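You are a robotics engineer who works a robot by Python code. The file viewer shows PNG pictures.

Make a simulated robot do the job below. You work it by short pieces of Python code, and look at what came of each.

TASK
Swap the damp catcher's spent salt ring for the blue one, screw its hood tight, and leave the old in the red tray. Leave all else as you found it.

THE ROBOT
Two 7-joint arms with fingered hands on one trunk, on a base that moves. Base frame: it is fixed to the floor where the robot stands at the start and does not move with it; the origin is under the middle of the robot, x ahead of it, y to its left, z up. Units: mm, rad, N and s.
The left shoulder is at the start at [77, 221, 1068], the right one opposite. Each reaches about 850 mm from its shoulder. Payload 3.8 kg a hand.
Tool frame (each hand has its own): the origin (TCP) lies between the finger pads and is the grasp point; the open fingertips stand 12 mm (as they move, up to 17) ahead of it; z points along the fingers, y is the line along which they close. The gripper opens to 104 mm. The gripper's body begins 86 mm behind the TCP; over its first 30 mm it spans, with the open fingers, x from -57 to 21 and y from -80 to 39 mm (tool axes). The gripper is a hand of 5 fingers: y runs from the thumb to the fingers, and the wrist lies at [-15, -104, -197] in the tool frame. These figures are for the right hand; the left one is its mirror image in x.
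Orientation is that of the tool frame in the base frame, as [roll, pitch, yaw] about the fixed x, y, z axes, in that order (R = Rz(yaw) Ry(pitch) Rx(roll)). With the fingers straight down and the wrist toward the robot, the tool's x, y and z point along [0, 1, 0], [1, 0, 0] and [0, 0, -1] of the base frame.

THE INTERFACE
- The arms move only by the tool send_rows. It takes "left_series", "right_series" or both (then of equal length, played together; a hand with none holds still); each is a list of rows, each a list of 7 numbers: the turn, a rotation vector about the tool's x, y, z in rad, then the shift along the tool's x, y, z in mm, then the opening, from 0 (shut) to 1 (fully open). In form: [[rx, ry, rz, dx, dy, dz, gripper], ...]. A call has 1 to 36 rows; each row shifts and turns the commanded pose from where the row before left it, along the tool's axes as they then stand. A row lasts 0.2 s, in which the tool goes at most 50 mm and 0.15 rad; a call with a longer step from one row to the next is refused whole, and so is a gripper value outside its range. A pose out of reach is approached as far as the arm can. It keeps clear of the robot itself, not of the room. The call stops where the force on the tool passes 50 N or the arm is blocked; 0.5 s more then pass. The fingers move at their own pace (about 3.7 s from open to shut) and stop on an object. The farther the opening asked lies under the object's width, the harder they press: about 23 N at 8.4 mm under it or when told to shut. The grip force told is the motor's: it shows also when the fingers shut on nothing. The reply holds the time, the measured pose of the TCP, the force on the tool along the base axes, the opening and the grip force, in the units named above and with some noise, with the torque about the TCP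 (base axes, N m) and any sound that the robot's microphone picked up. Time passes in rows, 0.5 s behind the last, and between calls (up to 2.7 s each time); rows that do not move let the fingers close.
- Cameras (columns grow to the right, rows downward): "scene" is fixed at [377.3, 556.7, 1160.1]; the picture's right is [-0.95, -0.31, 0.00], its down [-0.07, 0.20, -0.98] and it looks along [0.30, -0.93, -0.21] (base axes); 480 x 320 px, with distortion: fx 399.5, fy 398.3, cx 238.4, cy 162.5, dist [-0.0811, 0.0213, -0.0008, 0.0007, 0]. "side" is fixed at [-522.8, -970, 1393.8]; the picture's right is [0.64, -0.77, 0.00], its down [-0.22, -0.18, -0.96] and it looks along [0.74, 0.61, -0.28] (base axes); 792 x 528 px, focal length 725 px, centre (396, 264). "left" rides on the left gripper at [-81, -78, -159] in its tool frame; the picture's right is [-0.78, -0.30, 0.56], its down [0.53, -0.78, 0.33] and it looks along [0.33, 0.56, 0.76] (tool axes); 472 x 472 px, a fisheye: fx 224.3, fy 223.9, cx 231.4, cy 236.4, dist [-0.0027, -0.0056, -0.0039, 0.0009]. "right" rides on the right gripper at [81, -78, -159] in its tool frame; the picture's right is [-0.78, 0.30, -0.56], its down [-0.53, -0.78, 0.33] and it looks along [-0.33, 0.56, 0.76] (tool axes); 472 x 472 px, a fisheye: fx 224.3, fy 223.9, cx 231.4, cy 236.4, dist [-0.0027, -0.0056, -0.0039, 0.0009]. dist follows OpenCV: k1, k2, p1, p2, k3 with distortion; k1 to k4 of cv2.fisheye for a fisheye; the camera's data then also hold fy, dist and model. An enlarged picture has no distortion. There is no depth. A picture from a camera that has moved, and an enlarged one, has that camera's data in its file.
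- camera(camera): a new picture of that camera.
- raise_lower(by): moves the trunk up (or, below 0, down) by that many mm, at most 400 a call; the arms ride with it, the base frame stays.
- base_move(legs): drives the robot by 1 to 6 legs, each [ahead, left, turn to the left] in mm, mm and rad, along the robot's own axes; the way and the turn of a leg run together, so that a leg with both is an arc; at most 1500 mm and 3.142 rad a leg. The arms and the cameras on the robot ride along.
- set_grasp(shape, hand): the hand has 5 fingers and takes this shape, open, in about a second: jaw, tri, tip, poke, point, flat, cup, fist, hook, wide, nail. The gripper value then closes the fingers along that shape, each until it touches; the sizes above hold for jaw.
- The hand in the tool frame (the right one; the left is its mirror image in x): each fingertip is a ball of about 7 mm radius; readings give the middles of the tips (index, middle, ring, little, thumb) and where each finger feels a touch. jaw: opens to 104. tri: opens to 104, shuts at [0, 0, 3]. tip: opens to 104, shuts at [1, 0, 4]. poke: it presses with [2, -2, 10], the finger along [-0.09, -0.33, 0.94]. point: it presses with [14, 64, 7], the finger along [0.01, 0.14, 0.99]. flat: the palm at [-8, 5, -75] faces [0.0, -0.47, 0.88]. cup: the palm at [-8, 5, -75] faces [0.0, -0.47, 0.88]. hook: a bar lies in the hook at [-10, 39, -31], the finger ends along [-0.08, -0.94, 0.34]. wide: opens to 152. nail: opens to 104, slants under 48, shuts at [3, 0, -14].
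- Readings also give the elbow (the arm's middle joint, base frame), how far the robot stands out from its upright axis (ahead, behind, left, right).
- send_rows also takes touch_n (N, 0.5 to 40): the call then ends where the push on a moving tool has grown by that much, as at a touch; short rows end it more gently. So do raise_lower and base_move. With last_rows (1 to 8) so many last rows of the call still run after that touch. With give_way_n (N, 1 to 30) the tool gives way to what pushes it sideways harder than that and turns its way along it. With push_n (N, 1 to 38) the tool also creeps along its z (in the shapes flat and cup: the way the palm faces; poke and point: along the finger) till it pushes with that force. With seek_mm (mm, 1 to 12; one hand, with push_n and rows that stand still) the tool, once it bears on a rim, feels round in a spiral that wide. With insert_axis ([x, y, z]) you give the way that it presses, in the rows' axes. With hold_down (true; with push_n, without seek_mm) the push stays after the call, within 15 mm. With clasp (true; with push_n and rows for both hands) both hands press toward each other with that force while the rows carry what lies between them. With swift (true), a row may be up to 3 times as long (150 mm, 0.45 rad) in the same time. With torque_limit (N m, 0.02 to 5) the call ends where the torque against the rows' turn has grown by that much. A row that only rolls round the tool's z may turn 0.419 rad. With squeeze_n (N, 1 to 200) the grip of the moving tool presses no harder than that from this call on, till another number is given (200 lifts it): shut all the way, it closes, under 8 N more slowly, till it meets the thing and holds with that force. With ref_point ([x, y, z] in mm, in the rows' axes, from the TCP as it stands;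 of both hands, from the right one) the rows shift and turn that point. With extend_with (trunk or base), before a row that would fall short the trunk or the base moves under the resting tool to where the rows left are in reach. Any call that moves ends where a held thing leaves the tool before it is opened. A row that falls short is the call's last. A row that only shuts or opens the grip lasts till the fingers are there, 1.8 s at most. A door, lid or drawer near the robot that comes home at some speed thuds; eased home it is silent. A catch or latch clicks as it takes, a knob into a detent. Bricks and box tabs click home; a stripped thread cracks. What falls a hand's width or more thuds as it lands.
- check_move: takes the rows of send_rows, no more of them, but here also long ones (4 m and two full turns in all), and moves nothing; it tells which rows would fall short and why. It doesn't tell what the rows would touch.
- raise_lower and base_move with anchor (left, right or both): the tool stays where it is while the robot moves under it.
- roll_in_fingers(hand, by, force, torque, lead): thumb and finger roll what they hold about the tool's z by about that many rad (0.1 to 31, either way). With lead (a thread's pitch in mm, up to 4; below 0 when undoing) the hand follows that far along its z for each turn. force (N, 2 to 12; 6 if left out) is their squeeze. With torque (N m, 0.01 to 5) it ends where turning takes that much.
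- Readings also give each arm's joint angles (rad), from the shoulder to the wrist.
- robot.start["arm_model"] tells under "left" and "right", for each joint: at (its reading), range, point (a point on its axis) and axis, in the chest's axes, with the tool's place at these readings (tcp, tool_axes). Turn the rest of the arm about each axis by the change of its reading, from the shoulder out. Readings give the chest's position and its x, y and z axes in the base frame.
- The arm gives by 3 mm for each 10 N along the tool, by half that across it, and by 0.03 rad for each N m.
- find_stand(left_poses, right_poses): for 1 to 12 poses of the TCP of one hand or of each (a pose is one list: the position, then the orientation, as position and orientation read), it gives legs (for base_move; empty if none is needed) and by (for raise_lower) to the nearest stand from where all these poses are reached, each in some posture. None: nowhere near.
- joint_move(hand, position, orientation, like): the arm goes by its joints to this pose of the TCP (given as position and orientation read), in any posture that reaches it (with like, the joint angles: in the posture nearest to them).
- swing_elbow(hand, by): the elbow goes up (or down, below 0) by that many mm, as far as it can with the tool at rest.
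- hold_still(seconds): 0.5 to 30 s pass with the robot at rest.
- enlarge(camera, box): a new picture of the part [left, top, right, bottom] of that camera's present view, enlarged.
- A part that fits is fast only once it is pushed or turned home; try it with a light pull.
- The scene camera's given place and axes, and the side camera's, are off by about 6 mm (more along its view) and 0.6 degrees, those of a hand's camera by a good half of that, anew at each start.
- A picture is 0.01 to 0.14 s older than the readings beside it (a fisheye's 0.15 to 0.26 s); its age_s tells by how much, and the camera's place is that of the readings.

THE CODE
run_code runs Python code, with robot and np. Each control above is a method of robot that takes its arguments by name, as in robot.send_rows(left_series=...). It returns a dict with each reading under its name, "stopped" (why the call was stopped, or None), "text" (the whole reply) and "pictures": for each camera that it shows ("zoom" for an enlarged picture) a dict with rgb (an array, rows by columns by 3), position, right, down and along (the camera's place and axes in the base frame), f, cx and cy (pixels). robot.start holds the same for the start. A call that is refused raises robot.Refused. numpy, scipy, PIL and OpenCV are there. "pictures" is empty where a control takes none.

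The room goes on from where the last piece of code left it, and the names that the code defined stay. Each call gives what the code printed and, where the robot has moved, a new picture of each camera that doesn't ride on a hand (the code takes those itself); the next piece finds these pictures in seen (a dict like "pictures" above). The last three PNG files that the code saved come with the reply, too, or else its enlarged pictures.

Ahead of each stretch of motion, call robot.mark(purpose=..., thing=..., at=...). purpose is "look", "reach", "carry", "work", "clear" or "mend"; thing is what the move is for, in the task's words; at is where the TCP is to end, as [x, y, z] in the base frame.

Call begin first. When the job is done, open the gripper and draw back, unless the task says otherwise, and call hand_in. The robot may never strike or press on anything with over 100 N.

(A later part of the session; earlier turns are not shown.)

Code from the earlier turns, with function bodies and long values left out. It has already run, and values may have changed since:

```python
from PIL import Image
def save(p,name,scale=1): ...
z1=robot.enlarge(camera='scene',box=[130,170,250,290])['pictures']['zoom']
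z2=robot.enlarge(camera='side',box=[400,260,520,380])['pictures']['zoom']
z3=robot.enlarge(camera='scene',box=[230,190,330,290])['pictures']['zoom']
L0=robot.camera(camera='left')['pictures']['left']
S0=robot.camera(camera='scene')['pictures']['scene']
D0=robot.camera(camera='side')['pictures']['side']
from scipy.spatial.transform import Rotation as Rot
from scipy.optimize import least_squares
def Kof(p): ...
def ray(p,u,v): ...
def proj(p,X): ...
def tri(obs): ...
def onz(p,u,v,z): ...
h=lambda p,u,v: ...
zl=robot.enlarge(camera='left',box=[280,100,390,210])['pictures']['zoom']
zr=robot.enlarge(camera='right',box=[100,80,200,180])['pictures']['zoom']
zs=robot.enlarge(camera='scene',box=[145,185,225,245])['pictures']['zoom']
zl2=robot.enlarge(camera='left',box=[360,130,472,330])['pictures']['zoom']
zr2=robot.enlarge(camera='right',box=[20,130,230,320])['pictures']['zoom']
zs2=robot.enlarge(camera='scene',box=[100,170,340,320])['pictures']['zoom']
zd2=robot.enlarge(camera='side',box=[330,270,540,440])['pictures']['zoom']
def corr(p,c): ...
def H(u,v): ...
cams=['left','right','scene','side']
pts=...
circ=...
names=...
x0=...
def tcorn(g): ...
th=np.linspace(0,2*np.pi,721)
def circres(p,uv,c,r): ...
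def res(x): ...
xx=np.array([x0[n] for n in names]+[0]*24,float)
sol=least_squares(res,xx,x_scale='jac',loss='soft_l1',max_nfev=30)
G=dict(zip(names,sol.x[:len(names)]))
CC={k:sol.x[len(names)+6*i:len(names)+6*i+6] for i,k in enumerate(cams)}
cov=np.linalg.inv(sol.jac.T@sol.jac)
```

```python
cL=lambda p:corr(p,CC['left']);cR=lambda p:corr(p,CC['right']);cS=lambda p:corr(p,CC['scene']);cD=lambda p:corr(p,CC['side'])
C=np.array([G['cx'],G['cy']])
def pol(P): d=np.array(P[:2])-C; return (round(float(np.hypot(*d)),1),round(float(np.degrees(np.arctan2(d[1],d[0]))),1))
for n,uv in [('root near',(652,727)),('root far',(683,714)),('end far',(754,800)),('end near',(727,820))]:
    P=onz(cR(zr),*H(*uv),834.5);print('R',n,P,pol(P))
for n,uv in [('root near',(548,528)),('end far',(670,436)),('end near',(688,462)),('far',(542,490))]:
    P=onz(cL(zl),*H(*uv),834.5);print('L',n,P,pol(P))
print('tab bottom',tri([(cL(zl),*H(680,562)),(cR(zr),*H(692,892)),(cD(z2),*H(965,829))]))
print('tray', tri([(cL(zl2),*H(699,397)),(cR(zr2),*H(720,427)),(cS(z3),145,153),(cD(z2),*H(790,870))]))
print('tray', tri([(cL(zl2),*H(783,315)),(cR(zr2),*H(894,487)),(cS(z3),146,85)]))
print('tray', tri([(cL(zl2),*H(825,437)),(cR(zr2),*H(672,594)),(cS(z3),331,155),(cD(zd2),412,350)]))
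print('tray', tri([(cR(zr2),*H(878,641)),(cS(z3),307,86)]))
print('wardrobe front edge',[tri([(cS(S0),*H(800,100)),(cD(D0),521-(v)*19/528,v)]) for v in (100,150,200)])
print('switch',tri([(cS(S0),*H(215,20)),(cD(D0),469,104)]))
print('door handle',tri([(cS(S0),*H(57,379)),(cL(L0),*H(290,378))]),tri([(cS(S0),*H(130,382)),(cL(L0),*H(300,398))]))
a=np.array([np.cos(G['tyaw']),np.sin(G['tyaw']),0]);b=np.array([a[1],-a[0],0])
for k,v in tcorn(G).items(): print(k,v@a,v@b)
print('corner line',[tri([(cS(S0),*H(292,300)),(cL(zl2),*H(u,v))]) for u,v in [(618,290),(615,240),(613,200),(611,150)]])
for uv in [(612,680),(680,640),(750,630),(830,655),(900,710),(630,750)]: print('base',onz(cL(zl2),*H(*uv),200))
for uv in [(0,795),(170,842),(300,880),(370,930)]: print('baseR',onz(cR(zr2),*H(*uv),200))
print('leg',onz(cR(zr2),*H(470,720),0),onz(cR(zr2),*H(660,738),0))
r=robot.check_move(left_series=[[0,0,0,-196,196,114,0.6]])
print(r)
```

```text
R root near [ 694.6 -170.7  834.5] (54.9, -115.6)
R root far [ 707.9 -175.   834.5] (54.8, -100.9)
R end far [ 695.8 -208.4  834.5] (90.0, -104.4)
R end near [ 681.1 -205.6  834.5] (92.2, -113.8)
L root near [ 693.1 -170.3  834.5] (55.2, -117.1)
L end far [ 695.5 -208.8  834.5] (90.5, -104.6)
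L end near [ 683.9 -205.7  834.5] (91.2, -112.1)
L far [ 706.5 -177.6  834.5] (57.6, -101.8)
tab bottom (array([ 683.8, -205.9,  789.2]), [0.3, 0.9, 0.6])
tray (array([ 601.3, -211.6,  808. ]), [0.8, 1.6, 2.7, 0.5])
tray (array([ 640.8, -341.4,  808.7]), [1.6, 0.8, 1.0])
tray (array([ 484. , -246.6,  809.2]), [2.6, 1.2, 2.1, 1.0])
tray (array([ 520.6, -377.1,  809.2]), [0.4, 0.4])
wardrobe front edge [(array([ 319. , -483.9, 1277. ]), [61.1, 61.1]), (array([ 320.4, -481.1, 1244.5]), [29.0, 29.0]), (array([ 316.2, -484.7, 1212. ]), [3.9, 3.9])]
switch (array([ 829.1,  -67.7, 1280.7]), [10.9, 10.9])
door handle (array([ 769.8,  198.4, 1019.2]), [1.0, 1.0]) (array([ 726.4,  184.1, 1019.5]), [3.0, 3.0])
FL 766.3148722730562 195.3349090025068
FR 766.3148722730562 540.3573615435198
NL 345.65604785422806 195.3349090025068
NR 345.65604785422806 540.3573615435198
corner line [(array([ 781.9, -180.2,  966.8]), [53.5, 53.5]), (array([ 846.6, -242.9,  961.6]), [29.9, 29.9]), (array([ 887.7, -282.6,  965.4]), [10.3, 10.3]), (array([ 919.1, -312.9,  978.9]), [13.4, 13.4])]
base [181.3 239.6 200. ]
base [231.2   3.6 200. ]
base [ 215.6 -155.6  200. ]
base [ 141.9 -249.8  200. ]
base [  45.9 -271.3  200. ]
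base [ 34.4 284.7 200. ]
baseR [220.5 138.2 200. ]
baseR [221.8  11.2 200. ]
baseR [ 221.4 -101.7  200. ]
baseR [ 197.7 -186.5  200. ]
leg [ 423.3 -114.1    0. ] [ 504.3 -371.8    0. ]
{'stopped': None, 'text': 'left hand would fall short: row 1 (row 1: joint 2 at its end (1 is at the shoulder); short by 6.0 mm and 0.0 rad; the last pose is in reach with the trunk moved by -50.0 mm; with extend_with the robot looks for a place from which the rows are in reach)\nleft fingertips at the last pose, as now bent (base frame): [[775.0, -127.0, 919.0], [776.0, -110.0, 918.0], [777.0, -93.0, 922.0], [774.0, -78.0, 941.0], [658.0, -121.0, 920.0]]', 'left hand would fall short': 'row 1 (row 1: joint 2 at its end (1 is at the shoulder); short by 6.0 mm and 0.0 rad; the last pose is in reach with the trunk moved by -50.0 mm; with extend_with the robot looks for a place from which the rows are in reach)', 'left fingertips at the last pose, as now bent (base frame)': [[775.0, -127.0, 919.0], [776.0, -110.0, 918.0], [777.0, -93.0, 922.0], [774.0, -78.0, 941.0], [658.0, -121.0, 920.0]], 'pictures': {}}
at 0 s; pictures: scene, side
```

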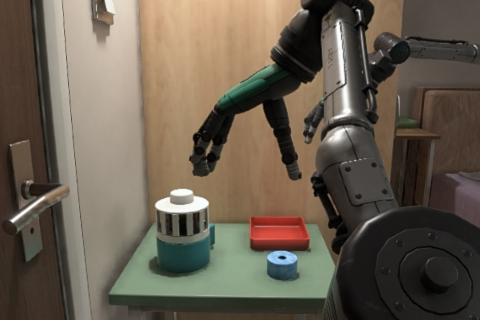

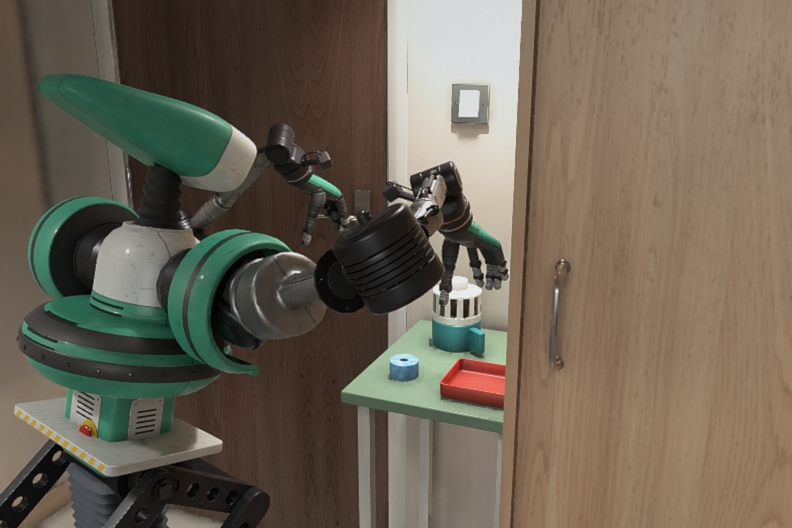

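```python
AM=robot.start['arm_model']
def rodr(ax,an):
    K=np.array([[0,-ax[2],ax[1]],[ax[2],0,-ax[0]],[-ax[1],ax[0],0]]);return np.eye(3)+np.sin(an)*K+(1-np.cos(an))*K@K
AMn={h_:{k:np.array(v,float) for k,v in AM[h_].items()} for h_ in AM}
for h_ in AMn: AMn[h_]['axis']/=np.linalg.norm(AMn[h_]['axis'],axis=1)[:,None]
def fk(hand,q,cp,cR_):
    m=AMn[hand];R=cR_.copy();t=np.array(cp,float);P=[];A=[]
    for i in range(7):
        P.append(R@m['point'][i]+t);A.append(R@m['axis'][i])
        Ri=rodr(m['axis'][i],q[i]-m['at'][i]);ti=m['point'][i]-Ri@m['point'][i]
        t=R@ti+t;R=R@Ri
    return R@m['tcp']+t,R@m['tool_axes'].T,np.array(P),np.array(A)
cp0=np.array(robot.start['chest position']);cR0=np.array(robot.start['chest axes']).T
for h_ in ('left','right'):
    p,R,P,A=fk(h_,robot.start[h_+'_joint angles'],cp0,cR0);print(p.round(),R.round(2),P.round(),A[-1])
def ik(hand,pos,Rt,q0,cp,cR_,it=80,center=0.0):
    m=AMn[hand];q=np.array(q0,float);lo,hi=m['range'].T
    for k in range(it):
        p,R,P,A=fk(hand,q,cp,cR_)
        e=np.r_[(pos-p)/300,Rot.from_matrix(Rt@R.T).as_rotvec()]
        J=np.vstack([np.cross(A,p-P).T/300,A.T])
        if np.linalg.norm(e)<1e-3 and (center==0 or k>it*.6): break
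        free=np.ones(7,bool)
        for _ in range(3):
            Jf=J*free; Ji=Jf.T@np.linalg.inv(Jf@Jf.T+1e-3*np.eye(6)); dq=Ji@e
            if center and k<it*.6:
                u=(q-(lo+hi)/2)/((hi-lo)/2); dq+=(np.eye(7)-Ji@Jf)@(-center*u**5*free)
            bad=((q<=lo)&(dq<0))|((q>=hi)&(dq>0))
            if not bad.any():break
            free&=~bad
        n=np.abs(dq).max()
        q=np.clip(q+dq*min(1,.25/max(n,1e-9)),lo,hi)
    p,R,P,A=fk(hand,q,cp,cR_)
    return q,np.linalg.norm(pos-p),np.linalg.norm(Rot.from_matrix(Rt@R.T).as_rotvec()),P
def Rdown(az_deg):
    c,s=np.cos(np.radians(az_deg)),np.sin(np.radians(az_deg))
    y=np.array([c,s,0]);z=np.array([0,0,-1.]);return np.stack([np.cross(y,z),y,z],1)
def chest(x,y,hd,dz=0):
    Rz=Rot.from_euler('z',hd).as_matrix();return Rz@cp0+np.array([x,y,dz]),Rz@cR0
taz=-109
u_t=np.array([np.cos(np.radians(taz)),np.sin(np.radians(taz)),0])
def Rtab(tilt): return Rdown(taz+90)@Rot.from_euler('y',np.radians(tilt)).as_matrix()
print(Rtab(30))
ptab=np.r_[C,815]+u_t*78
import time;t0=time.time()
for st in [(0,0,0),(100,0,0),(130,30,-.2),(170,80,-.35),(220,150,-.5),(300,220,-.7)]:
    cp,cr=chest(*st);print('STAND',st)
    q=robot.start['left_joint angles']
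    for az in (30,0,-30,-60,-90):
        q,e,er,P=ik('left',np.r_[C,922],Rdown(az),q,cp,cr,center=.5)
        print('  L',az,round(e),round(er,2),q.round(2),'elb',P[3].round(),'wr',P[5].round(),'a',round(P[5]@a),round(P[3]@a))
    q=robot.start['right_joint angles']
    for n,p,R in [('tab',ptab,Rtab(30)),('old',np.r_[C,875],Rdown(10)),('tray',np.array([562,-294,805]),Rdown(0)),('blue',np.array([517,-135,800]),Rdown(10))]:
        q,e,er,P=ik('right',p,R,q,cp,cr,center=.5)
        print('  R',n,round(e),round(er,2),q.round(2),'elb',P[3].round(),'wr',P[5].round(),'b',round(P[5]@b),'elb a,b',round(P[3]@a),round(P[3]@b))
print(time.time()-t0)
```

```text
[ 521.   76. 1036.] [[-0.  1. -0.]
 [ 1.  0.  0.]
 [ 0. -0. -1.]] [[  77.  152. 1069.]
 [  77.  221. 1069.]
 [ 153.  261. 1050.]
 [ 344.  335. 1025.]
 [ 387.  261. 1092.]
 [ 417.   90. 1233.]
 [ 450.   90. 1189.]] [-0.60072916 -0.00135694  0.79948646]
[ 446. -322. 1015.] [[-0.  1. -0.]
 [ 1.  0. -0.]
 [-0. -0. -1.]] [[  77. -152. 1069.]
 [  77. -221. 1069.]
 [  61. -301. 1101.]
 [  51. -488. 1187.]
 [ 153. -455. 1205.]
 [ 342. -337. 1212.]
 [ 375. -337. 1168.]] [ 6.00287508e-01 -1.50492008e-04 -7.99819296e-01]
[[ 0.28195029  0.94551858  0.16278408]
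 [ 0.81884311 -0.32556815  0.47275929]
 [ 0.5         0.         -0.8660254 ]]
STAND (0, 0, 0)
  L 30 30 0.07 [ 1.9  -0.4  -1.57  0.38  1.   -1.39  1.34] elb [ 334.   80. 1091.] wr [ 586. -130. 1113.] a 523 342
  L 0 6 0.01 [ 1.9  -0.4  -1.57  0.27  1.2  -1.13  0.76] elb [ 333.   80. 1092.] wr [ 607. -101. 1118.] a 552 342
  L -30 2 0.0 [ 1.86 -0.36 -1.23  0.19  1.25 -1.03  0.03] elb [ 339.   91. 1092.] wr [ 633.  -55. 1119.] a 590 351
  L -60 32 0.01 [ 1.78 -0.22 -1.1   0.37  1.42 -1.14 -0.55] elb [ 357.  132. 1074.] wr [ 649.  -16. 1106.] a 617 380
  L -90 75 0.05 [ 1.75 -0.2  -1.01  0.37  1.54 -1.37 -1.08] elb [ 359.  140. 1068.] wr [ 657.    4. 1098.] a 630 384
  R tab 0 0.0 [-0.94  2.42  0.72  1.52  1.2  -0.34  1.7 ] elb [ 301. -398. 1137.] wr [ 558. -267.  978.] b 417 elb a,b 173 468
  R old 15 0.03 [-1.15  2.57  1.29  1.32  1.36 -0.88  0.7 ] elb [ 335. -356. 1108.] wr [ 602. -167. 1071.] b 334 elb a,b 217 438
  R tray 0 0.0 [-0.57  2.12  0.45  1.96  1.1  -0.62  1.15] elb [ 215. -463. 1163.] wr [ 458. -309. 1002.] b 428 elb a,b 71 505
  R blue 0 0.0 [-0.78  2.35  0.74  2.14  0.91 -0.79  1.48] elb [ 276. -414. 1165.] wr [ 417. -168.  997.] b 281 elb a,b 145 476
STAND (100, 0, 0)
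  L 30 0 0.0 [ 1.95 -0.25 -1.63  0.87  1.09 -1.63  1.61] elb [ 451.  122. 1107.] wr [ 620. -160. 1119.] a 547 467
  L 0 0 0.0 [ 1.89 -0.01 -1.53  1.18  1.03 -1.41  1.23] elb [ 468.  188. 1094.] wr [ 614. -106. 1119.] a 557 502
  L -30 0 0.0 [ 1.78  0.11 -1.38  1.25  1.11 -1.21  0.65] elb [ 471.  224. 1067.] wr [ 635.  -56. 1119.] a 592 516
  L -60 0 0.0 [ 1.72  0.1  -1.25  1.1   1.4  -1.16 -0.1 ] elb [ 470.  222. 1051.] wr [ 679.  -23. 1119.] a 643 514
  L -90 0 0.0 [ 1.75 -0.09 -1.14  0.65  1.68 -1.36 -0.89] elb [ 466.  167. 1064.] wr [ 733.  -17. 1119.] a 697 494
  R tab 0 0.0 [-0.77  2.17  0.63  1.97  0.76 -0.49  2.05] elb [ 342. -452. 1143.] wr [ 558. -267.  978.] b 417 elb a,b 196 532
  R old 0 0.0 [-0.83  2.48  0.94  1.74  1.35 -0.8   1.04] elb [ 401. -381. 1172.] wr [ 618. -154. 1072.] b 327 elb a,b 273 480
  R tray 0 0.0 [-0.    1.6  -0.    2.33  0.88 -0.96  1.  ] elb [ 208. -513. 1069.] wr [ 458. -309. 1002.] b 428 elb a,b 50 551
  R blue 0 0.0 [-0.68  2.23  0.63  2.49  0.73 -0.96  1.68] elb [ 345. -440. 1168.] wr [ 417. -168.  997.] b 281 elb a,b 203 521
STAND (130, 30, -0.2)
  L 30 0 0.0 [ 2.07  0.03 -1.77  1.23  1.27 -1.68  1.87] elb [ 524.  154. 1139.] wr [ 620. -160. 1119.] a 547 546
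  L 0 0 0.0 [ 1.96  0.24 -1.61  1.48  1.08 -1.49  1.45] elb [ 539.  215. 1112.] wr [ 614. -106. 1119.] a 557 578
  L -30 0 0.0 [ 1.8   0.38 -1.42  1.56  1.07 -1.29  0.88] elb [ 542.  256. 1071.] wr [ 635.  -56. 1119.] a 592 593
  L -60 0 0.0 [ 1.68  0.41 -1.26  1.46  1.32 -1.18  0.17] elb [ 540.  265. 1043.] wr [ 679.  -23. 1119.] a 643 594
  L -90 0 0.0 [ 1.65  0.31 -1.15  1.2   1.62 -1.3  -0.56] elb [ 541.  237. 1035.] wr [ 733.  -17. 1119.] a 697 587
  R tab 0 0.0 [-0.89  2.35  0.76  1.89  0.84 -0.43  1.96] elb [ 327. -433. 1144.] wr [ 558. -267.  978.] b 417 elb a,b 187 509
  R old 0 0.0 [-1.14  2.57  1.34  1.68  1.23 -0.97  0.89] elb [ 387. -385. 1113.] wr [ 618. -154. 1072.] b 327 elb a,b 259 481
  R tray 0 0.0 [-0.46  2.04  0.38  2.25  0.94 -0.67  1.18] elb [ 220. -475. 1159.] wr [ 458. -309. 1002.] b 428 elb a,b 73 518
  R blue 0 0.0 [-0.77  2.35  0.75  2.45  0.75 -0.89  1.6 ] elb [ 316. -431. 1167.] wr [ 417. -168.  997.] b 281 elb a,b 178 504
STAND (170, 80, -0.35)
  L 30 0 0.0 [ 2.15  0.09 -1.85  1.35  1.39 -1.72  2.06] elb [ 580.  164. 1159.] wr [ 620. -160. 1119.] a 547 603
  L 0 0 0.0 [ 2.04  0.31 -1.69  1.6   1.14 -1.56  1.65] elb [ 603.  223. 1131.] wr [ 614. -106. 1119.] a 557 641
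  L -30 0 0.0 [ 1.85  0.48 -1.48  1.72  1.06 -1.36  1.1 ] elb [ 611.  271. 1084.] wr [ 635.  -56. 1119.] a 592 664
  L -60 0 0.0 [ 1.7   0.55 -1.3   1.66  1.25 -1.2   0.42] elb [ 610.  291. 1049.] wr [ 679.  -23. 1119.] a 643 668
  L -90 0 0.0 [ 1.62  0.49 -1.17  1.46  1.56 -1.25 -0.31] elb [ 609.  275. 1031.] wr [ 733.  -17. 1119.] a 697 663
  R tab 0 0.0 [-0.9   2.4   0.77  1.87  0.96 -0.34  1.77] elb [ 307. -400. 1145.] wr [ 558. -267.  978.] b 417 elb a,b 178 472
  R old 5 0.01 [-1.15  2.57  1.37  1.74  1.26 -0.93  0.79] elb [ 363. -369. 1110.] wr [ 613. -159. 1072.] b 329 elb a,b 240 458
  R tray 0 0.0 [-0.5   2.08  0.42  2.2   1.05 -0.56  0.99] elb [ 197. -430. 1163.] wr [ 458. -309. 1002.] b 428 elb a,b 64 469
  R blue 0 0.0 [-0.74  2.31  0.71  2.48  0.74 -0.78  1.46] elb [ 272. -409. 1169.] wr [ 417. -168.  997.] b 281 elb a,b 142 470
STAND (220, 150, -0.5)
  L 30 0 0.0 [ 2.19  0.06 -1.9   1.35  1.51 -1.77  2.2 ] elb [ 630.  165. 1170.] wr [ 620. -160. 1119.] a 547 651
  L 0 0 0.0 [ 2.11  0.27 -1.76  1.62  1.23 -1.62  1.83] elb [ 662.  218. 1149.] wr [ 614. -106. 1119.] a 557 697
  L -30 0 0.0 [ 1.93  0.47 -1.56  1.77  1.07 -1.43  1.31] elb [ 683.  269. 1102.] wr [ 635.  -56. 1119.] a 592 732
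  L -60 0 0.0 [ 1.75  0.58 -1.36  1.77  1.17 -1.24  0.67] elb [ 687.  300. 1059.] wr [ 679.  -23. 1119.] a 643 745
  L -90 0 0.0 [ 1.64  0.56 -1.21  1.62  1.47 -1.2  -0.06] elb [ 685.  298. 1034.] wr [ 733.  -17. 1119.] a 697 742
  R tab 0 0.0 [-0.88  2.42  0.73  1.82  1.38 -0.21  1.27] elb [ 287. -343. 1150.] wr [ 558. -266.  978.] b 417 elb a,b 176 411
  R old 0 0.0 [-1.07  2.57  1.27  1.76  1.39 -0.82  0.63] elb [ 340. -321. 1128.] wr [ 618. -154. 1072.] b 327 elb a,b 232 406
  R tray 0 0.0 [-0.52  2.09  0.42  2.09  1.33 -0.45  0.58] elb [ 174. -359. 1163.] wr [ 458. -309. 1002.] b 428 elb a,b 63 394
  R blue 0 0.0 [-0.62  2.19  0.56  2.48  0.81 -0.61  1.17] elb [ 208. -356. 1169.] wr [ 417. -168.  997.] b 281 elb a,b 96 401
STAND (300, 220, -0.7)
  L 30 0 0.0 [ 2.26  0.03 -1.97  1.38  1.68 -1.81  2.41] elb [ 696.  153. 1186.] wr [ 620. -160. 1119.] a 547 710
  L 0 0 0.0 [ 2.2   0.24 -1.84  1.66  1.37 -1.68  2.06] elb [ 735.  195. 1173.] wr [ 614. -106. 1119.] a 557 760
  L -30 0 0.0 [ 2.04  0.45 -1.66  1.85  1.13 -1.53  1.59] elb [ 772.  243. 1129.] wr [ 635.  -56. 1119.] a 592 810
  L -60 0 0.0 [ 1.83  0.61 -1.45  1.91  1.1  -1.32  0.99] elb [ 790.  284. 1077.] wr [ 679.  -23. 1119.] a 643 838
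  L -90 0 0.0 [ 1.67  0.65 -1.27  1.82  1.34 -1.19  0.29] elb [ 791.  298. 1044.] wr [ 733.  -17. 1119.] a 697 844
  R tab 0 0.0 [-0.99  2.38  0.86  1.75  2.01 -0.29  0.45] elb [ 265. -282. 1127.] wr [ 558. -266.  978.] b 417 elb a,b 171 347
  R old 0 0.0 [-0.96  2.57  1.15  1.81  1.59 -0.69  0.4 ] elb [ 317. -262. 1152.] wr [ 618. -154. 1072.] b 327 elb a,b 228 342
  R tray 0 0.0 [-0.64  2.1   0.53  1.95  1.78 -0.43 -0.03] elb [ 167. -276. 1153.] wr [ 458. -309. 1002.] b 428 elb a,b 80 312
  R blue 0 0.0 [-0.5   2.08  0.42  2.44  1.12 -0.45  0.61] elb [ 151. -269. 1164.] wr [ 417. -168.  997.] b 281 elb a,b 67 301
0.7011752128601074
at 0 s; pictures: none, as the robot has not moved
```

```python
def ev(st,dz=0,verbose=False):
    cp,cr=chest(*st,dz);Rz=Rot.from_euler('z',st[2]).as_matrix();o=np.array([st[0],st[1],0])
    out=dict(Ltip=round(max((Rz@np.array(p)+o)@a for p in [(597,75,1040),(590,130,1060)])),Rtip=round((Rz@np.array([515,-378,1040])+o)@b))
    q=robot.start['left_joint angles'];eL=[];aL=[]
    for az in (0,40,20,-30,-60,-80):
        q,e,er,P=ik('left',np.r_[C,922],Rdown(az),q,cp,cr,center=.5);eL.append((round(e),round(q[1],2),round(q[3],2)));aL.append(round(P[3]@a))
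    out['L40']=eL[1];out['L-80']=eL[-1];out['Lelb a']=max(aL)
    q=robot.start['right_joint angles'];bs=[];es=[]
    for n,p,R in [('tab',ptab,Rtab(30)),('old',np.r_[C,875],Rdown(10)),('oldup',np.r_[C,950],Rdown(10)),('tray',np.array([562,-294,805]),Rdown(-10)),('blue',np.array([517,-135,800]),Rdown(10))]:
        q,e,er,P=ik('right',p,R,q,cp,cr,center=.5);bs.append(round(P[3]@b));es.append(round(e))
    out['Rb']=bs;out['Re']=es
    return out
for st in [(120,80,-.15),(140,100,-.15),(160,100,-.15),(140,120,-.2),(170,120,-.2),(170,150,-.25),(150,60,-.1),(130,80,0),(150,100,0),(170,130,-.1)]:
    print(st,ev(st))
def pose(p,R): return list(map(float,p))+list(map(float,Rot.from_matrix(R).as_euler('xyz')))
LP=[pose(np.r_[C,922],Rdown(az)) for az in (40,0,-40,-80)]
RP=[pose(ptab,Rtab(30)),pose(np.r_[C,875],Rdown(10)),pose(np.r_[C,950],Rdown(10)),pose([562,-294,805],Rdown(0)),pose([517,-135,800],Rdown(10))]
print(robot.find_stand(left_poses=LP,right_poses=RP))
```

```text
(120, 80, -0.15) {'Ltip': 727, 'Rtip': 521, 'L40': (2, np.float64(-0.4), np.float64(0.58)), 'L-80': (0, np.float64(0.08), np.float64(0.99)), 'Lelb a': 573, 'Rb': [465, 430, 428, 472, 467], 'Re': [0, 0, 0, 0, 0]}
(140, 100, -0.15) {'Ltip': 752, 'Rtip': 507, 'L40': (7, np.float64(-0.4), np.float64(0.66)), 'L-80': (0, np.float64(0.06), np.float64(1.03)), 'Lelb a': 595, 'Rb': [457, 427, 424, 444, 452], 'Re': [0, 0, 0, 0, 2]}
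(160, 100, -0.15) {'Ltip': 771, 'Rtip': 513, 'L40': (2, np.float64(-0.4), np.float64(0.71)), 'L-80': (0, np.float64(0.1), np.float64(1.15)), 'Lelb a': 617, 'Rb': [465, 436, 434, 428, 459], 'Re': [0, 0, 0, 0, 17]}
(140, 120, -0.2) {'Ltip': 750, 'Rtip': 503, 'L40': (9, np.float64(-0.4), np.float64(0.61)), 'L-80': (0, np.float64(0.08), np.float64(1.03)), 'Lelb a': 604, 'Rb': [434, 408, 405, 433, 436], 'Re': [0, 0, 0, 0, 0]}
(170, 120, -0.2) {'Ltip': 779, 'Rtip': 511, 'L40': (1, np.float64(-0.4), np.float64(0.7)), 'L-80': (0, np.float64(0.14), np.float64(1.2)), 'Lelb a': 638, 'Rb': [447, 422, 419, 412, 437], 'Re': [0, 0, 0, 0, 13]}
(170, 150, -0.25) {'Ltip': 778, 'Rtip': 496, 'L40': (9, np.float64(-0.4), np.float64(0.66)), 'L-80': (0, np.float64(0.11), np.float64(1.15)), 'Lelb a': 645, 'Rb': [414, 395, 391, 395, 398], 'Re': [0, 0, 0, 0, 0]}
(150, 60, -0.1) {'Ltip': 756, 'Rtip': 533, 'L40': (0, np.float64(-0.33), np.float64(0.84)), 'L-80': (0, np.float64(0.13), np.float64(1.17)), 'Lelb a': 596, 'Rb': [501, 463, 462, 475, 497], 'Re': [0, 0, 0, 0, 20]}
(130, 80, 0) {'Ltip': 750, 'Rtip': 472, 'L40': (36, np.float64(-0.4), np.float64(0.76)), 'L-80': (0, np.float64(-0.19), np.float64(0.73)), 'Lelb a': 545, 'Rb': [467, 467, 469, 463, 484], 'Re': [0, 0, 0, 0, 21]}
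(150, 100, 0) {'Ltip': 775, 'Rtip': 459, 'L40': (48, np.float64(-0.4), np.float64(0.81)), 'L-80': (0, np.float64(-0.2), np.float64(0.79)), 'Lelb a': 566, 'Rb': [467, 462, 465, 437, 466], 'Re': [0, 0, 0, 0, 31]}
(170, 130, -0.1) {'Ltip': 795, 'Rtip': 472, 'L40': (40, np.float64(-0.4), np.float64(0.78)), 'L-80': (0, np.float64(-0.08), np.float64(0.99)), 'Lelb a': 611, 'Rb': [429, 441, 445, 410, 434], 'Re': [0, 0, 0, 0, 25]}
{'stopped': None, 'text': 'legs: [[75.0, -150.0, 0.0]]\nby: -100.0', 'legs': [[75.0, -150.0, 0.0]], 'by': -100.0, 'pictures': {}}
at 0 s; pictures: scene, side
```

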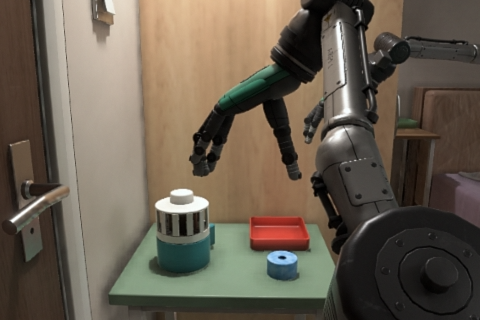

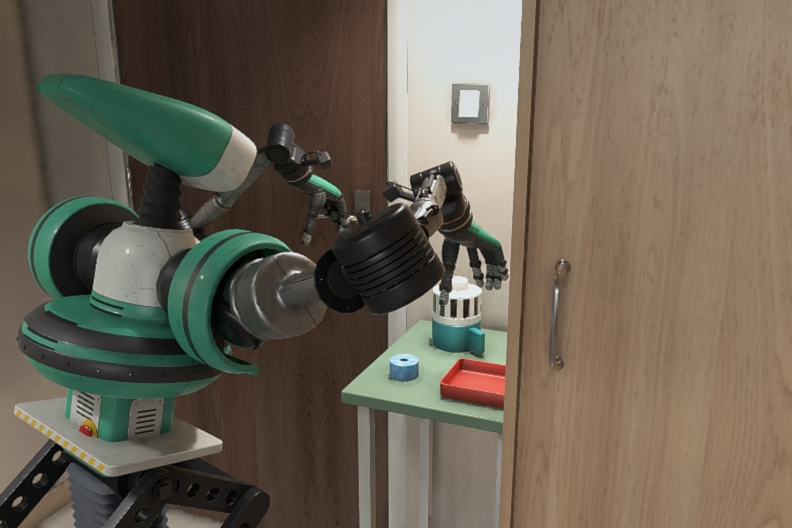

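```python
for uv in [(390,765),(450,850),(520,935)]:
    P=onz(cL(L0),*H(*uv),0);print(P,P@a,P@b)
for st in [(150,105,-.3),(145,110,-.27)]:
    print(st,ev(st));cp,cr=chest(*st)
    q=robot.start['left_joint angles']
    for p,az in [(np.r_[C,925],-95),(np.r_[C,925],-30),(np.r_[C,925],35),(np.r_[C,1020],35),(np.r_[C,1020],-30),(np.r_[C,1020],-95),(np.array([620,70,1020]),0),(np.array([620,70,1020]),30)]:
        q,e,er,P=ik('left',p,Rdown(az),q,cp,cr,center=.5);print('  L',p,az,round(e),round(er,2),q.round(2),P[3].round(),round(P[3]@a))
    q=robot.start['right_joint angles']
    for n,p,R in [('tab',ptab,Rtab(30)),('old',np.r_[C,875],Rdown(25)),('oldup',np.r_[C,950],Rdown(25)),('tray',np.array([562,-294,805]),Rdown(0)),('blue',np.array([517,-135,800]),Rdown(25))]:
        q,e,er,P=ik('right',p,R,q,cp,cr,center=.5);print('  R',n,round(e),round(er,2),q.round(2),P[3].round(),round(P[3]@b))
```

```text
[ 456.9 1182.6    0. ] 779.8698240606475 -999.5516132344615
[ 105.7 1043.9    0. ] 403.5498968019587 -968.5283582792651
[-270.2  907.2    0. ] 4.16823716229137 -946.5740889116704
(150, 105, -0.3) {'Ltip': 736, 'Rtip': 544, 'L40': (0, np.float64(-0.17), np.float64(0.92)), 'L-80': (0, np.float64(0.32), np.float64(1.31)), 'Lelb a': 639, 'Rb': [445, 420, 413, 444, 445], 'Re': [0, 0, 0, 0, 0]}
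  L [ 718.26416165 -121.21205714  925.        ] -95 0 0.0 [ 1.66  0.26 -1.15  1.15  1.6  -1.3  -0.54] [ 579.  255. 1038.] 627
  L [ 718.26416165 -121.21205714  925.        ] -30 0 0.0 [ 1.84  0.31 -1.46  1.5   1.05 -1.33  1.  ] [ 581.  266. 1081.] 633
  L [ 718.26416165 -121.21205714  925.        ] 35 0 0.0 [ 2.06 -0.13 -1.79  1.    1.32 -1.77  1.95] [ 536.  148. 1134.] 556
  L [ 718.26416165 -121.21205714 1020.        ] 35 0 0.0 [ 2.23 -0.18 -1.77  0.85  1.43 -1.84  1.8 ] [ 513.  139. 1178.] 532
  L [ 718.26416165 -121.21205714 1020.        ] -30 0 0.0 [ 2.04  0.27 -1.44  1.39  1.25 -1.4   0.92] [ 572.  258. 1139.] 622
  L [ 718.26416165 -121.21205714 1020.        ] -95 0 0.0 [ 1.86  0.2  -1.14  1.02  1.71 -1.41 -0.52] [ 576.  238. 1096.] 621
  L [ 620   70 1020] 0 0 0.0 [ 2.34  0.78 -1.61  2.18  1.42 -1.7   1.64] [ 532.  412. 1183.] 629
  L [ 620   70 1020] 30 0 0.0 [ 2.52  0.57 -1.82  2.02  1.63 -1.83  2.13] [ 523.  360. 1234.] 604
  R tab 0 0.0 [-0.86  2.35  0.69  1.8   1.11 -0.27  1.62] [ 298. -375. 1149.] 445
  R old 0 0.0 [-0.93  2.57  1.05  1.61  1.75 -0.65  0.25] [ 351. -332. 1156.] 420
  R oldup 0 0.0 [-0.85  2.55  1.15  1.57  1.86 -0.8   0.18] [ 340. -332. 1178.] 416
  R tray 0 0.0 [-0.44  2.02  0.34  2.12  1.15 -0.54  0.84] [ 184. -408. 1157.] 444
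  R blue 0 0.0 [-0.6   2.18  0.53  2.38  0.97 -0.5   0.93] [ 233. -394. 1169.] 445
(145, 110, -0.27) {'Ltip': 739, 'Rtip': 531, 'L40': (0, np.float64(-0.26), np.float64(0.78)), 'L-80': (0, np.float64(0.25), np.float64(1.22)), 'Lelb a': 627, 'Rb': [440, 412, 409, 440, 441], 'Re': [0, 0, 0, 0, 0]}
  L [ 718.26416165 -121.21205714  925.        ] -95 0 0.0 [ 1.68  0.17 -1.15  1.05  1.61 -1.3  -0.58] [ 566.  248. 1043.] 613
  L [ 718.26416165 -121.21205714  925.        ] -30 0 0.0 [ 1.83  0.24 -1.45  1.42  1.05 -1.32  0.97] [ 569.  264. 1079.] 621
  L [ 718.26416165 -121.21205714  925.        ] 35 0 0.0 [ 2.02 -0.21 -1.74  0.87  1.26 -1.77  1.89] [ 519.  143. 1123.] 538
  L [ 718.26416165 -121.21205714 1020.        ] 35 0 0.0 [ 2.19 -0.28 -1.71  0.7   1.35 -1.84  1.73] [ 495.  130. 1165.] 512
  L [ 718.26416165 -121.21205714 1020.        ] -30 0 0.0 [ 2.03  0.2  -1.43  1.32  1.24 -1.39  0.89] [ 560.  255. 1138.] 609
  L [ 718.26416165 -121.21205714 1020.        ] -95 0 0.0 [ 1.87  0.11 -1.14  0.91  1.71 -1.42 -0.58] [ 561.  231. 1101.] 604
  L [ 620   70 1020] 0 0 0.0 [ 2.33  0.73 -1.61  2.13  1.42 -1.68  1.62] [ 524.  413. 1186.] 621
  L [ 620   70 1020] 30 0 0.0 [ 2.5   0.51 -1.81  1.97  1.62 -1.81  2.1 ] [ 513.  360. 1236.] 595
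  R tab 0 0.0 [-0.83  2.32  0.65  1.8   1.13 -0.26  1.6 ] [ 297. -370. 1151.] 440
  R old 0 0.0 [-0.91  2.53  1.02  1.61  1.77 -0.64  0.23] [ 350. -329. 1159.] 416
  R oldup 0 0.0 [-0.83  2.51  1.12  1.58  1.87 -0.8   0.17] [ 339. -329. 1179.] 413
  R tray 0 0.0 [-0.39  1.97  0.29  2.12  1.17 -0.55  0.79] [ 179. -405. 1150.] 440
  R blue 0 0.0 [-0.56  2.13  0.48  2.38  0.99 -0.5   0.89] [ 229. -392. 1167.] 441
at 0 s; pictures: none, as the robot has not moved
```

```python
robot.mark(purpose='reach',thing='damp catcher',at=[662,33,1034])
r=robot.base_move(legs=[[124,123,-0.28]],anchor='right')
print(r['text']);last=r
```

```text
clock: 4.0
left_position: [664.0, 31.8, 1035.1]
left_orientation: [-3.141, 0.0, 1.289]
left_ft_force: [-0.8, -0.2, -0.3]
left_ft_torque: [0.01, 0.01, -0.01]
left_width: 103.8
left_finger_force: 0.0
left_shape: jaw
left_fingertips: [[-5.9, 59.0, 2.5], [10.7, 58.8, 3.8], [28.1, 59.4, -0.3], [43.1, 57.1, -19.0], [-0.1, -59.4, 2.2]]
left_joint angles: [1.571, 0.473, -0.805, 1.944, 0.887, -2.011, 1.004]
left_elbow: [565.9, 327.8, 1025.1]
right_position: [448.0, -322.7, 1014.2]
right_orientation: [3.137, 0.001, 1.566]
right_ft_force: [-0.1, 0.1, 0.1]
right_ft_torque: [-0.02, 0.01, 0.02]
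right_width: 103.7
right_finger_force: 0.1
right_shape: jaw
right_fingertips: [[5.9, 58.0, 2.9], [-10.9, 58.6, 4.2], [-28.4, 58.6, 0.9], [-42.1, 57.4, -19.3], [0.4, -58.6, 2.0]]
right_joint angles: [1.045, 2.016, -0.449, 2.281, 1.934, -1.03, 0.22]
right_elbow: [18.2, -370.8, 1165.7]
trunk travel left (down, up): [-155.0, 301.0]
robot x, y, heading: [141.7, 100.3, -0.282]
stands out: [598.0, 377.0, 408.0, 566.0]
chest position: [178.8, 91.9, 1077.7]
chest axes: [[0.9337, -0.2696, -0.2358], [0.2773, 0.9608, -0.0005], [0.2267, -0.0649, 0.9718]]
at 4 s; pictures: scene, side
```

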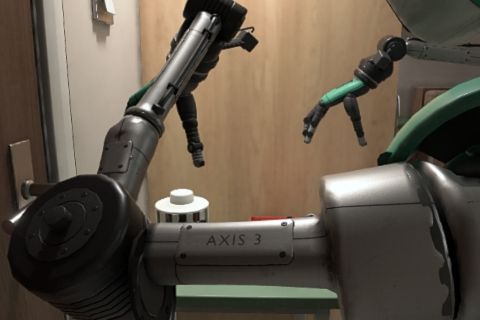

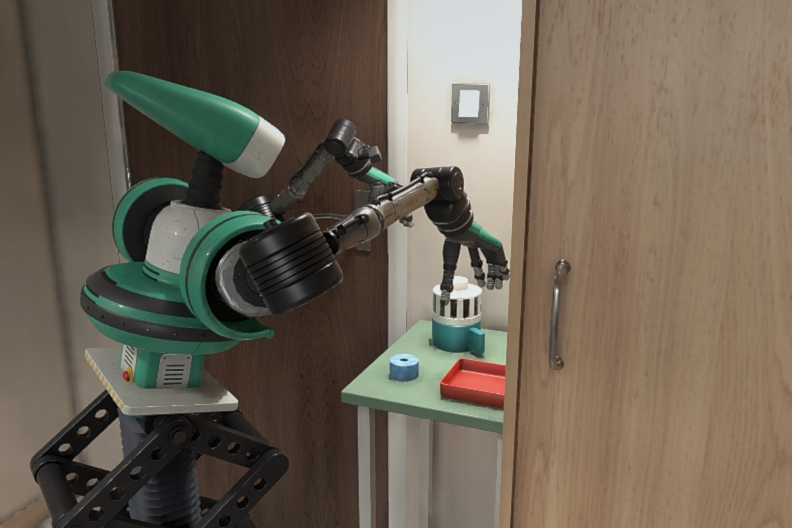

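```python
from scipy.interpolate import PchipInterpolator
def cur(hand,r=None):
    r=r or last
    return np.array(r[hand+'_position'],float),Rot.from_euler('xyz',r[hand+'_orientation']).as_matrix()
def torows(p0,R0,seq):
    rows=[];p,R=np.array(p0,float),R0
    for P,Rn,g in seq:
        rows.append([float(v) for v in np.r_[Rot.from_matrix(R.T@Rn).as_rotvec(),R.T@(P-p),np.clip(g,0,1)]]);p,R=P,Rn
    return rows
def path(p0,R0,g0,wps,n,ease=True):
    # wps: list of (s,pos,R,g), s in (0,1]
    S=[0]+[w[0] for w in wps]
    X=[np.r_[p0,0,0,0,g0]]+[np.r_[w[1],Rot.from_matrix(w[2]@R0.T).as_rotvec(),w[3]] for w in wps]
    f=PchipInterpolator(S,np.array(X));out=[]
    for i in range(1,n+1):
        t=i/n
        s=(0.4*t+0.6*(3*t*t-2*t**3)) if ease else t
        x=f(s);out.append((x[:3],Rot.from_rotvec(x[3:6]).as_matrix()@R0,x[6]))
    return out
def brief(r,hands=('left','right'),tips=False):
    print('t',r.get('clock'),'stopped:',r['stopped'])
    for h_ in hands:
        p,R=cur(h_,r)
        print(' ',h_,p,'az %.1f'%np.degrees(np.arctan2(R[1,1],R[0,1])),'z',R[:,2].round(3),'F',r[h_+'_ft_force'],'T',r[h_+'_ft_torque'],'w',r[h_+'_width'],'gf',r[h_+'_finger_force'],'elb',r[h_+'_elbow'],'a,b',round(np.array(r[h_+'_elbow'])@a),round(np.array(r[h_+'_elbow'])@b))
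        if tips: print('   tips',r[h_+'_fingertips'],'q',r[h_+'_joint angles'])
    for k in r:
        if k not in robot.start: print('  ',k,':',r[k])
def send(**kw):
    global last
    r=robot.send_rows(**kw);last=r;return r
def simik(hand,seq,r=None):
    r=r or last;cp=np.array(r['chest position']);cr=np.array(r['chest axes']).T;q=r[hand+'_joint angles']
    for P_,R_,g in seq:
        q,e,er,P=ik(hand,P_,R_,q,cp,cr);print(P_.round(),round(e),q.round(2),'elb',P[3].round(),round(P[3]@a),round(P[3]@b),'wr',round(P[5]@a),round(P[5]@b))
RT=Rtab(30);ptab=np.r_[C,819]+u_t*78
pR,RR=cur('right');pL,RL=cur('left')
seqR=path(pR,RR,1,[(1,ptab-RT[:,2]*60,RT,0.45)],14)
seqL=path(pL,RL,1,[(.6,np.array([700,-70,1005]),Rdown(-58),.8),(1,np.r_[C,965],Rdown(-85),0.68)],14)
simik('right',seqR[1::3]);simik('left',seqL[1::3])
print(robot.check_move(left_series=torows(pL,RL,seqL),right_series=torows(pR,RR,seqR))['text'])
L1=robot.camera(camera='left')['pictures']['left'];save(L1,'l.png',2)
```

```text
[ 469. -314. 1001.] 0 [ 0.94  1.94 -0.39  2.27  1.86 -1.    0.33] elb [  39. -385. 1159.] -75 380 wr 250 425
[ 523. -291.  969.] 0 [ 0.66  1.46 -0.09  2.21  1.49 -1.24  0.57] elb [ 114. -421. 1049.] -13 436 wr 297 431
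[ 587. -264.  929.] 0 [ 0.87  1.13 -0.36  2.09  1.23 -1.3   0.7 ] elb [ 180. -409.  977.] 54 443 wr 355 437
[ 646. -239.  893.] 0 [ 0.91  0.93 -0.49  1.94  1.08 -1.22  0.79] elb [ 223. -386.  940.] 102 434 wr 407 440
[ 683. -223.  871.] 0 [ 0.93  0.81 -0.54  1.82  1.01 -1.16  0.83] elb [ 247. -368.  921.] 130 423 wr 439 441
[ 670.   15. 1033.] 0 [ 1.57  0.46 -0.81  1.9   0.9  -1.93  0.9 ] elb [ 566.  325. 1024.] 635 -147 wr 575 102
[ 684.  -26. 1023.] 0 [ 1.56  0.4  -0.83  1.76  0.96 -1.75  0.63] elb [ 566.  309. 1020.] 631 -131 wr 601 129
[ 700.  -69. 1006.] 0 [ 1.56  0.32 -0.84  1.56  1.07 -1.58  0.27] elb [ 566.  284. 1017.] 624 -108 wr 636 164
[ 712. -103.  983.] 0 [ 1.57  0.22 -0.85  1.33  1.2  -1.49 -0.11] elb [ 564.  255. 1018.] 613 -80 wr 669 200
[ 718. -121.  965.] 0 [ 1.58  0.14 -0.86  1.16  1.27 -1.46 -0.36] elb [ 560.  232. 1021.] 603 -60 wr 688 225
every row is in reach
left fingertips at the last pose, as now bent (base frame): [[716.0, -180.0, 963.0], [733.0, -180.0, 962.0], [750.0, -179.0, 966.0], [765.0, -175.0, 985.0], [712.0, -63.0, 964.0]]
right fingertips at the last pose, as now bent (base frame): [[739.0, -237.0, 872.0], [736.0, -251.0, 863.0], [730.0, -266.0, 858.0], [721.0, -287.0, 867.0], [627.0, -204.0, 870.0]]
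at 4 s; pictures: scene, side, l.png
```

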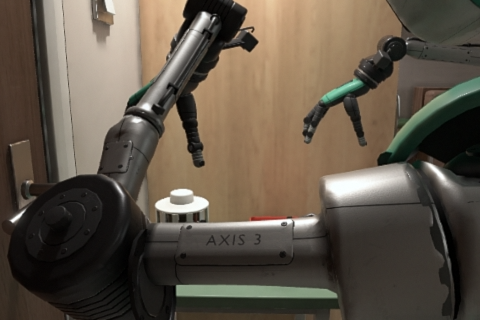

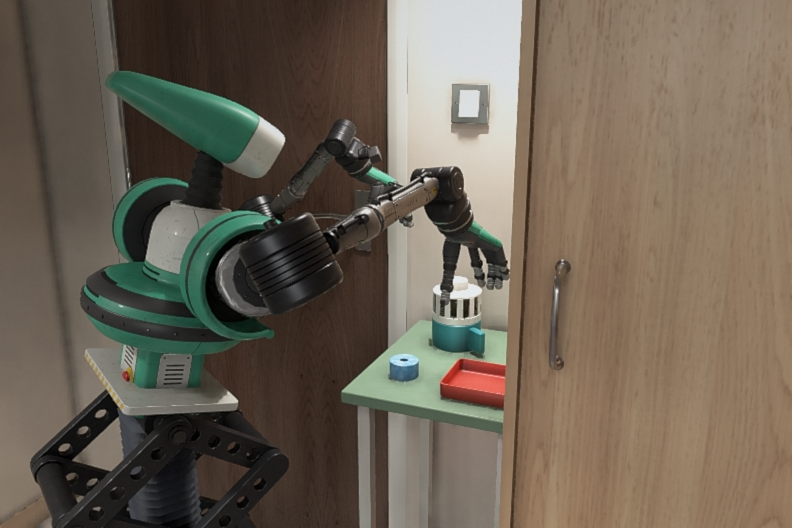

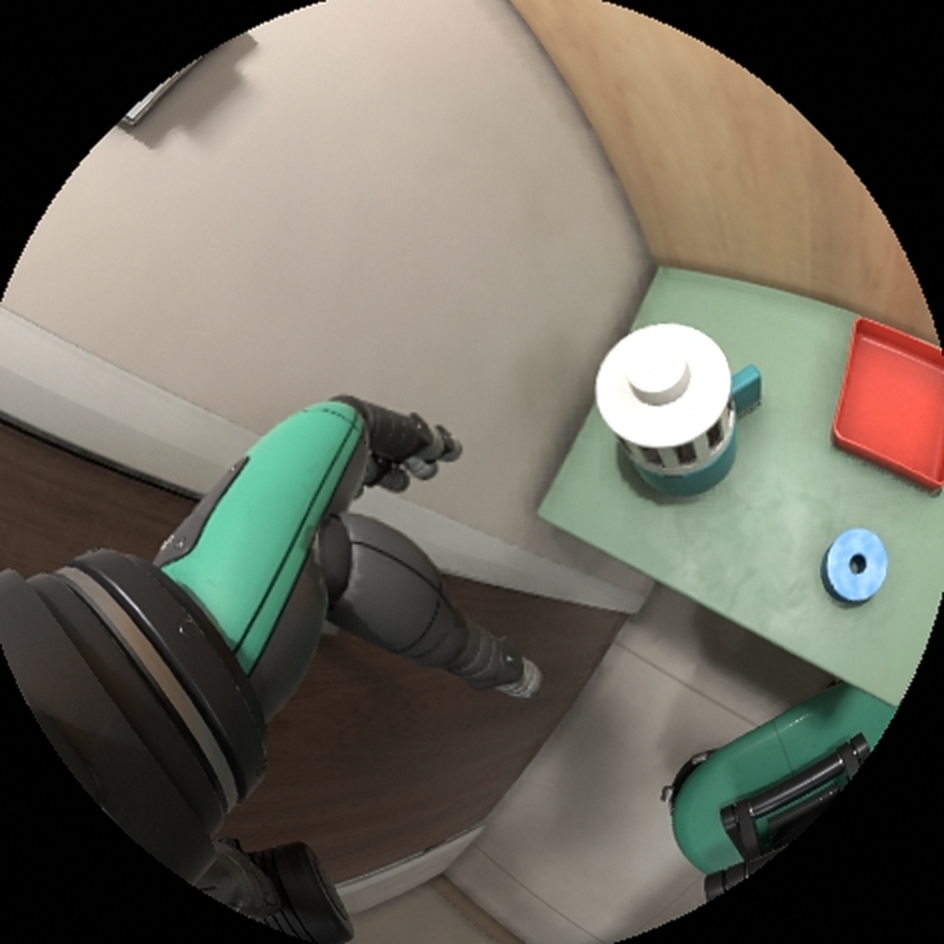

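```python
robot.mark(purpose='reach',thing="damp catcher's tab and hood",at=[float(v) for v in ptab])
last=robot.set_grasp(shape='tri',hand='left')
last=robot.set_grasp(shape='tri',hand='right')
pR,RR=cur('right');pL,RL=cur('left')
seqR=path(pR,RR,1,[(1,ptab-RT[:,2]*60,RT,0.45)],15)
seqL=path(pL,RL,1,[(.6,np.array([700,-70,1005]),Rdown(-58),.8),(1,np.r_[C,965],Rdown(-85),0.68)],15)
r=send(left_series=torows(pL,RL,seqL),right_series=torows(pR,RR,seqR));brief(r,tips=True)
L2=robot.camera(camera='left')['pictures']['left'];R2=robot.camera(camera='right')['pictures']['right']
from PIL import ImageDraw
def circle3(c,r_): return np.stack([c[0]+r_*np.cos(th[::8]),c[1]+r_*np.sin(th[::8]),c[2]+0*th[::8]],1)
def overlay(p,curves,name,s=2,dots=()):
    im=Image.fromarray(np.asarray(p['rgb']).astype(np.uint8));im=im.resize((im.width*s,im.height*s),Image.LANCZOS);d=ImageDraw.Draw(im)
    for cv in curves:
        uv=(proj(p,cv)+.5)*s-.5
        for u,v in uv: d.ellipse([u-1,v-1,u+1,v+1],fill=(255,0,255))
    for X in dots:
        u,v=((proj(p,X)+.5)*s-.5)[0];d.ellipse([u-3,v-3,u+3,v+3],outline=(255,255,0))
    im.save(name)
n_t=np.array([-u_t[1],u_t[0],0])
def model():
    cs=[circle3(np.r_[C,G[k+'_z']],G[k+'_r']) for k in ('hoodrim','knobbase','knobtop','seam')]
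    for s_ in (-7.5,7.5): cs.append(np.array([np.r_[C,835]+u_t*r_+n_t*s_ for r_ in np.linspace(53,92,14)]))
    return cs
def tipsW(hand,r=None):
    r=r or last;p,R=cur(hand,r);return np.array(r[hand+'_fingertips'])@R.T+p
overlay(cL(L2),model(),'l.png',dots=list(tipsW('left'))+list(tipsW('right')));overlay(cR(R2),model(),'r.png',dots=list(tipsW('left'))+list(tipsW('right')))
```

```text
t 9.3 stopped: None
  left [ 717.4 -123.3  963.3] az -85.0 z [-0.006  0.003 -1.   ] F [-0.6, -0.1, -0.4] T [-0.03, 0.01, 0.04] w 69.8 gf 0.1 elb [560.0, 235.3, 1031.0] a,b 604 -63
   tips [[-7.9, 42.4, 3.4], [9.0, 41.8, 4.1], [25.0, -7.2, -54.6], [35.5, -8.1, -61.6], [-0.7, -42.8, 2.8]] q [1.611, 0.159, -0.916, 1.145, 1.332, -1.429, -0.354]
  right [ 681.9 -223.6  870.5] az -19.0 z [ 0.162  0.473 -0.866] F [-0.2, -0.1, 0.3] T [-0.02, 0.01, -0.01] w 45.9 gf 0.0 elb [246.1, -369.3, 920.8] a,b 129 425
   tips [[8.6, 30.5, 3.9], [-9.0, 30.2, 3.3], [-25.0, -6.6, -55.0], [-35.2, -8.7, -62.1], [0.1, -29.1, 3.2]] q [0.923, 0.803, -0.529, 1.819, 1.007, -1.168, 0.824]
   left joints allow a turn about the tool's z of : [0.524, -2.269]
   right joints allow a turn about the tool's z of : [2.618, -2.269]
at 9 s; pictures: scene, side, l.png, r.png
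```

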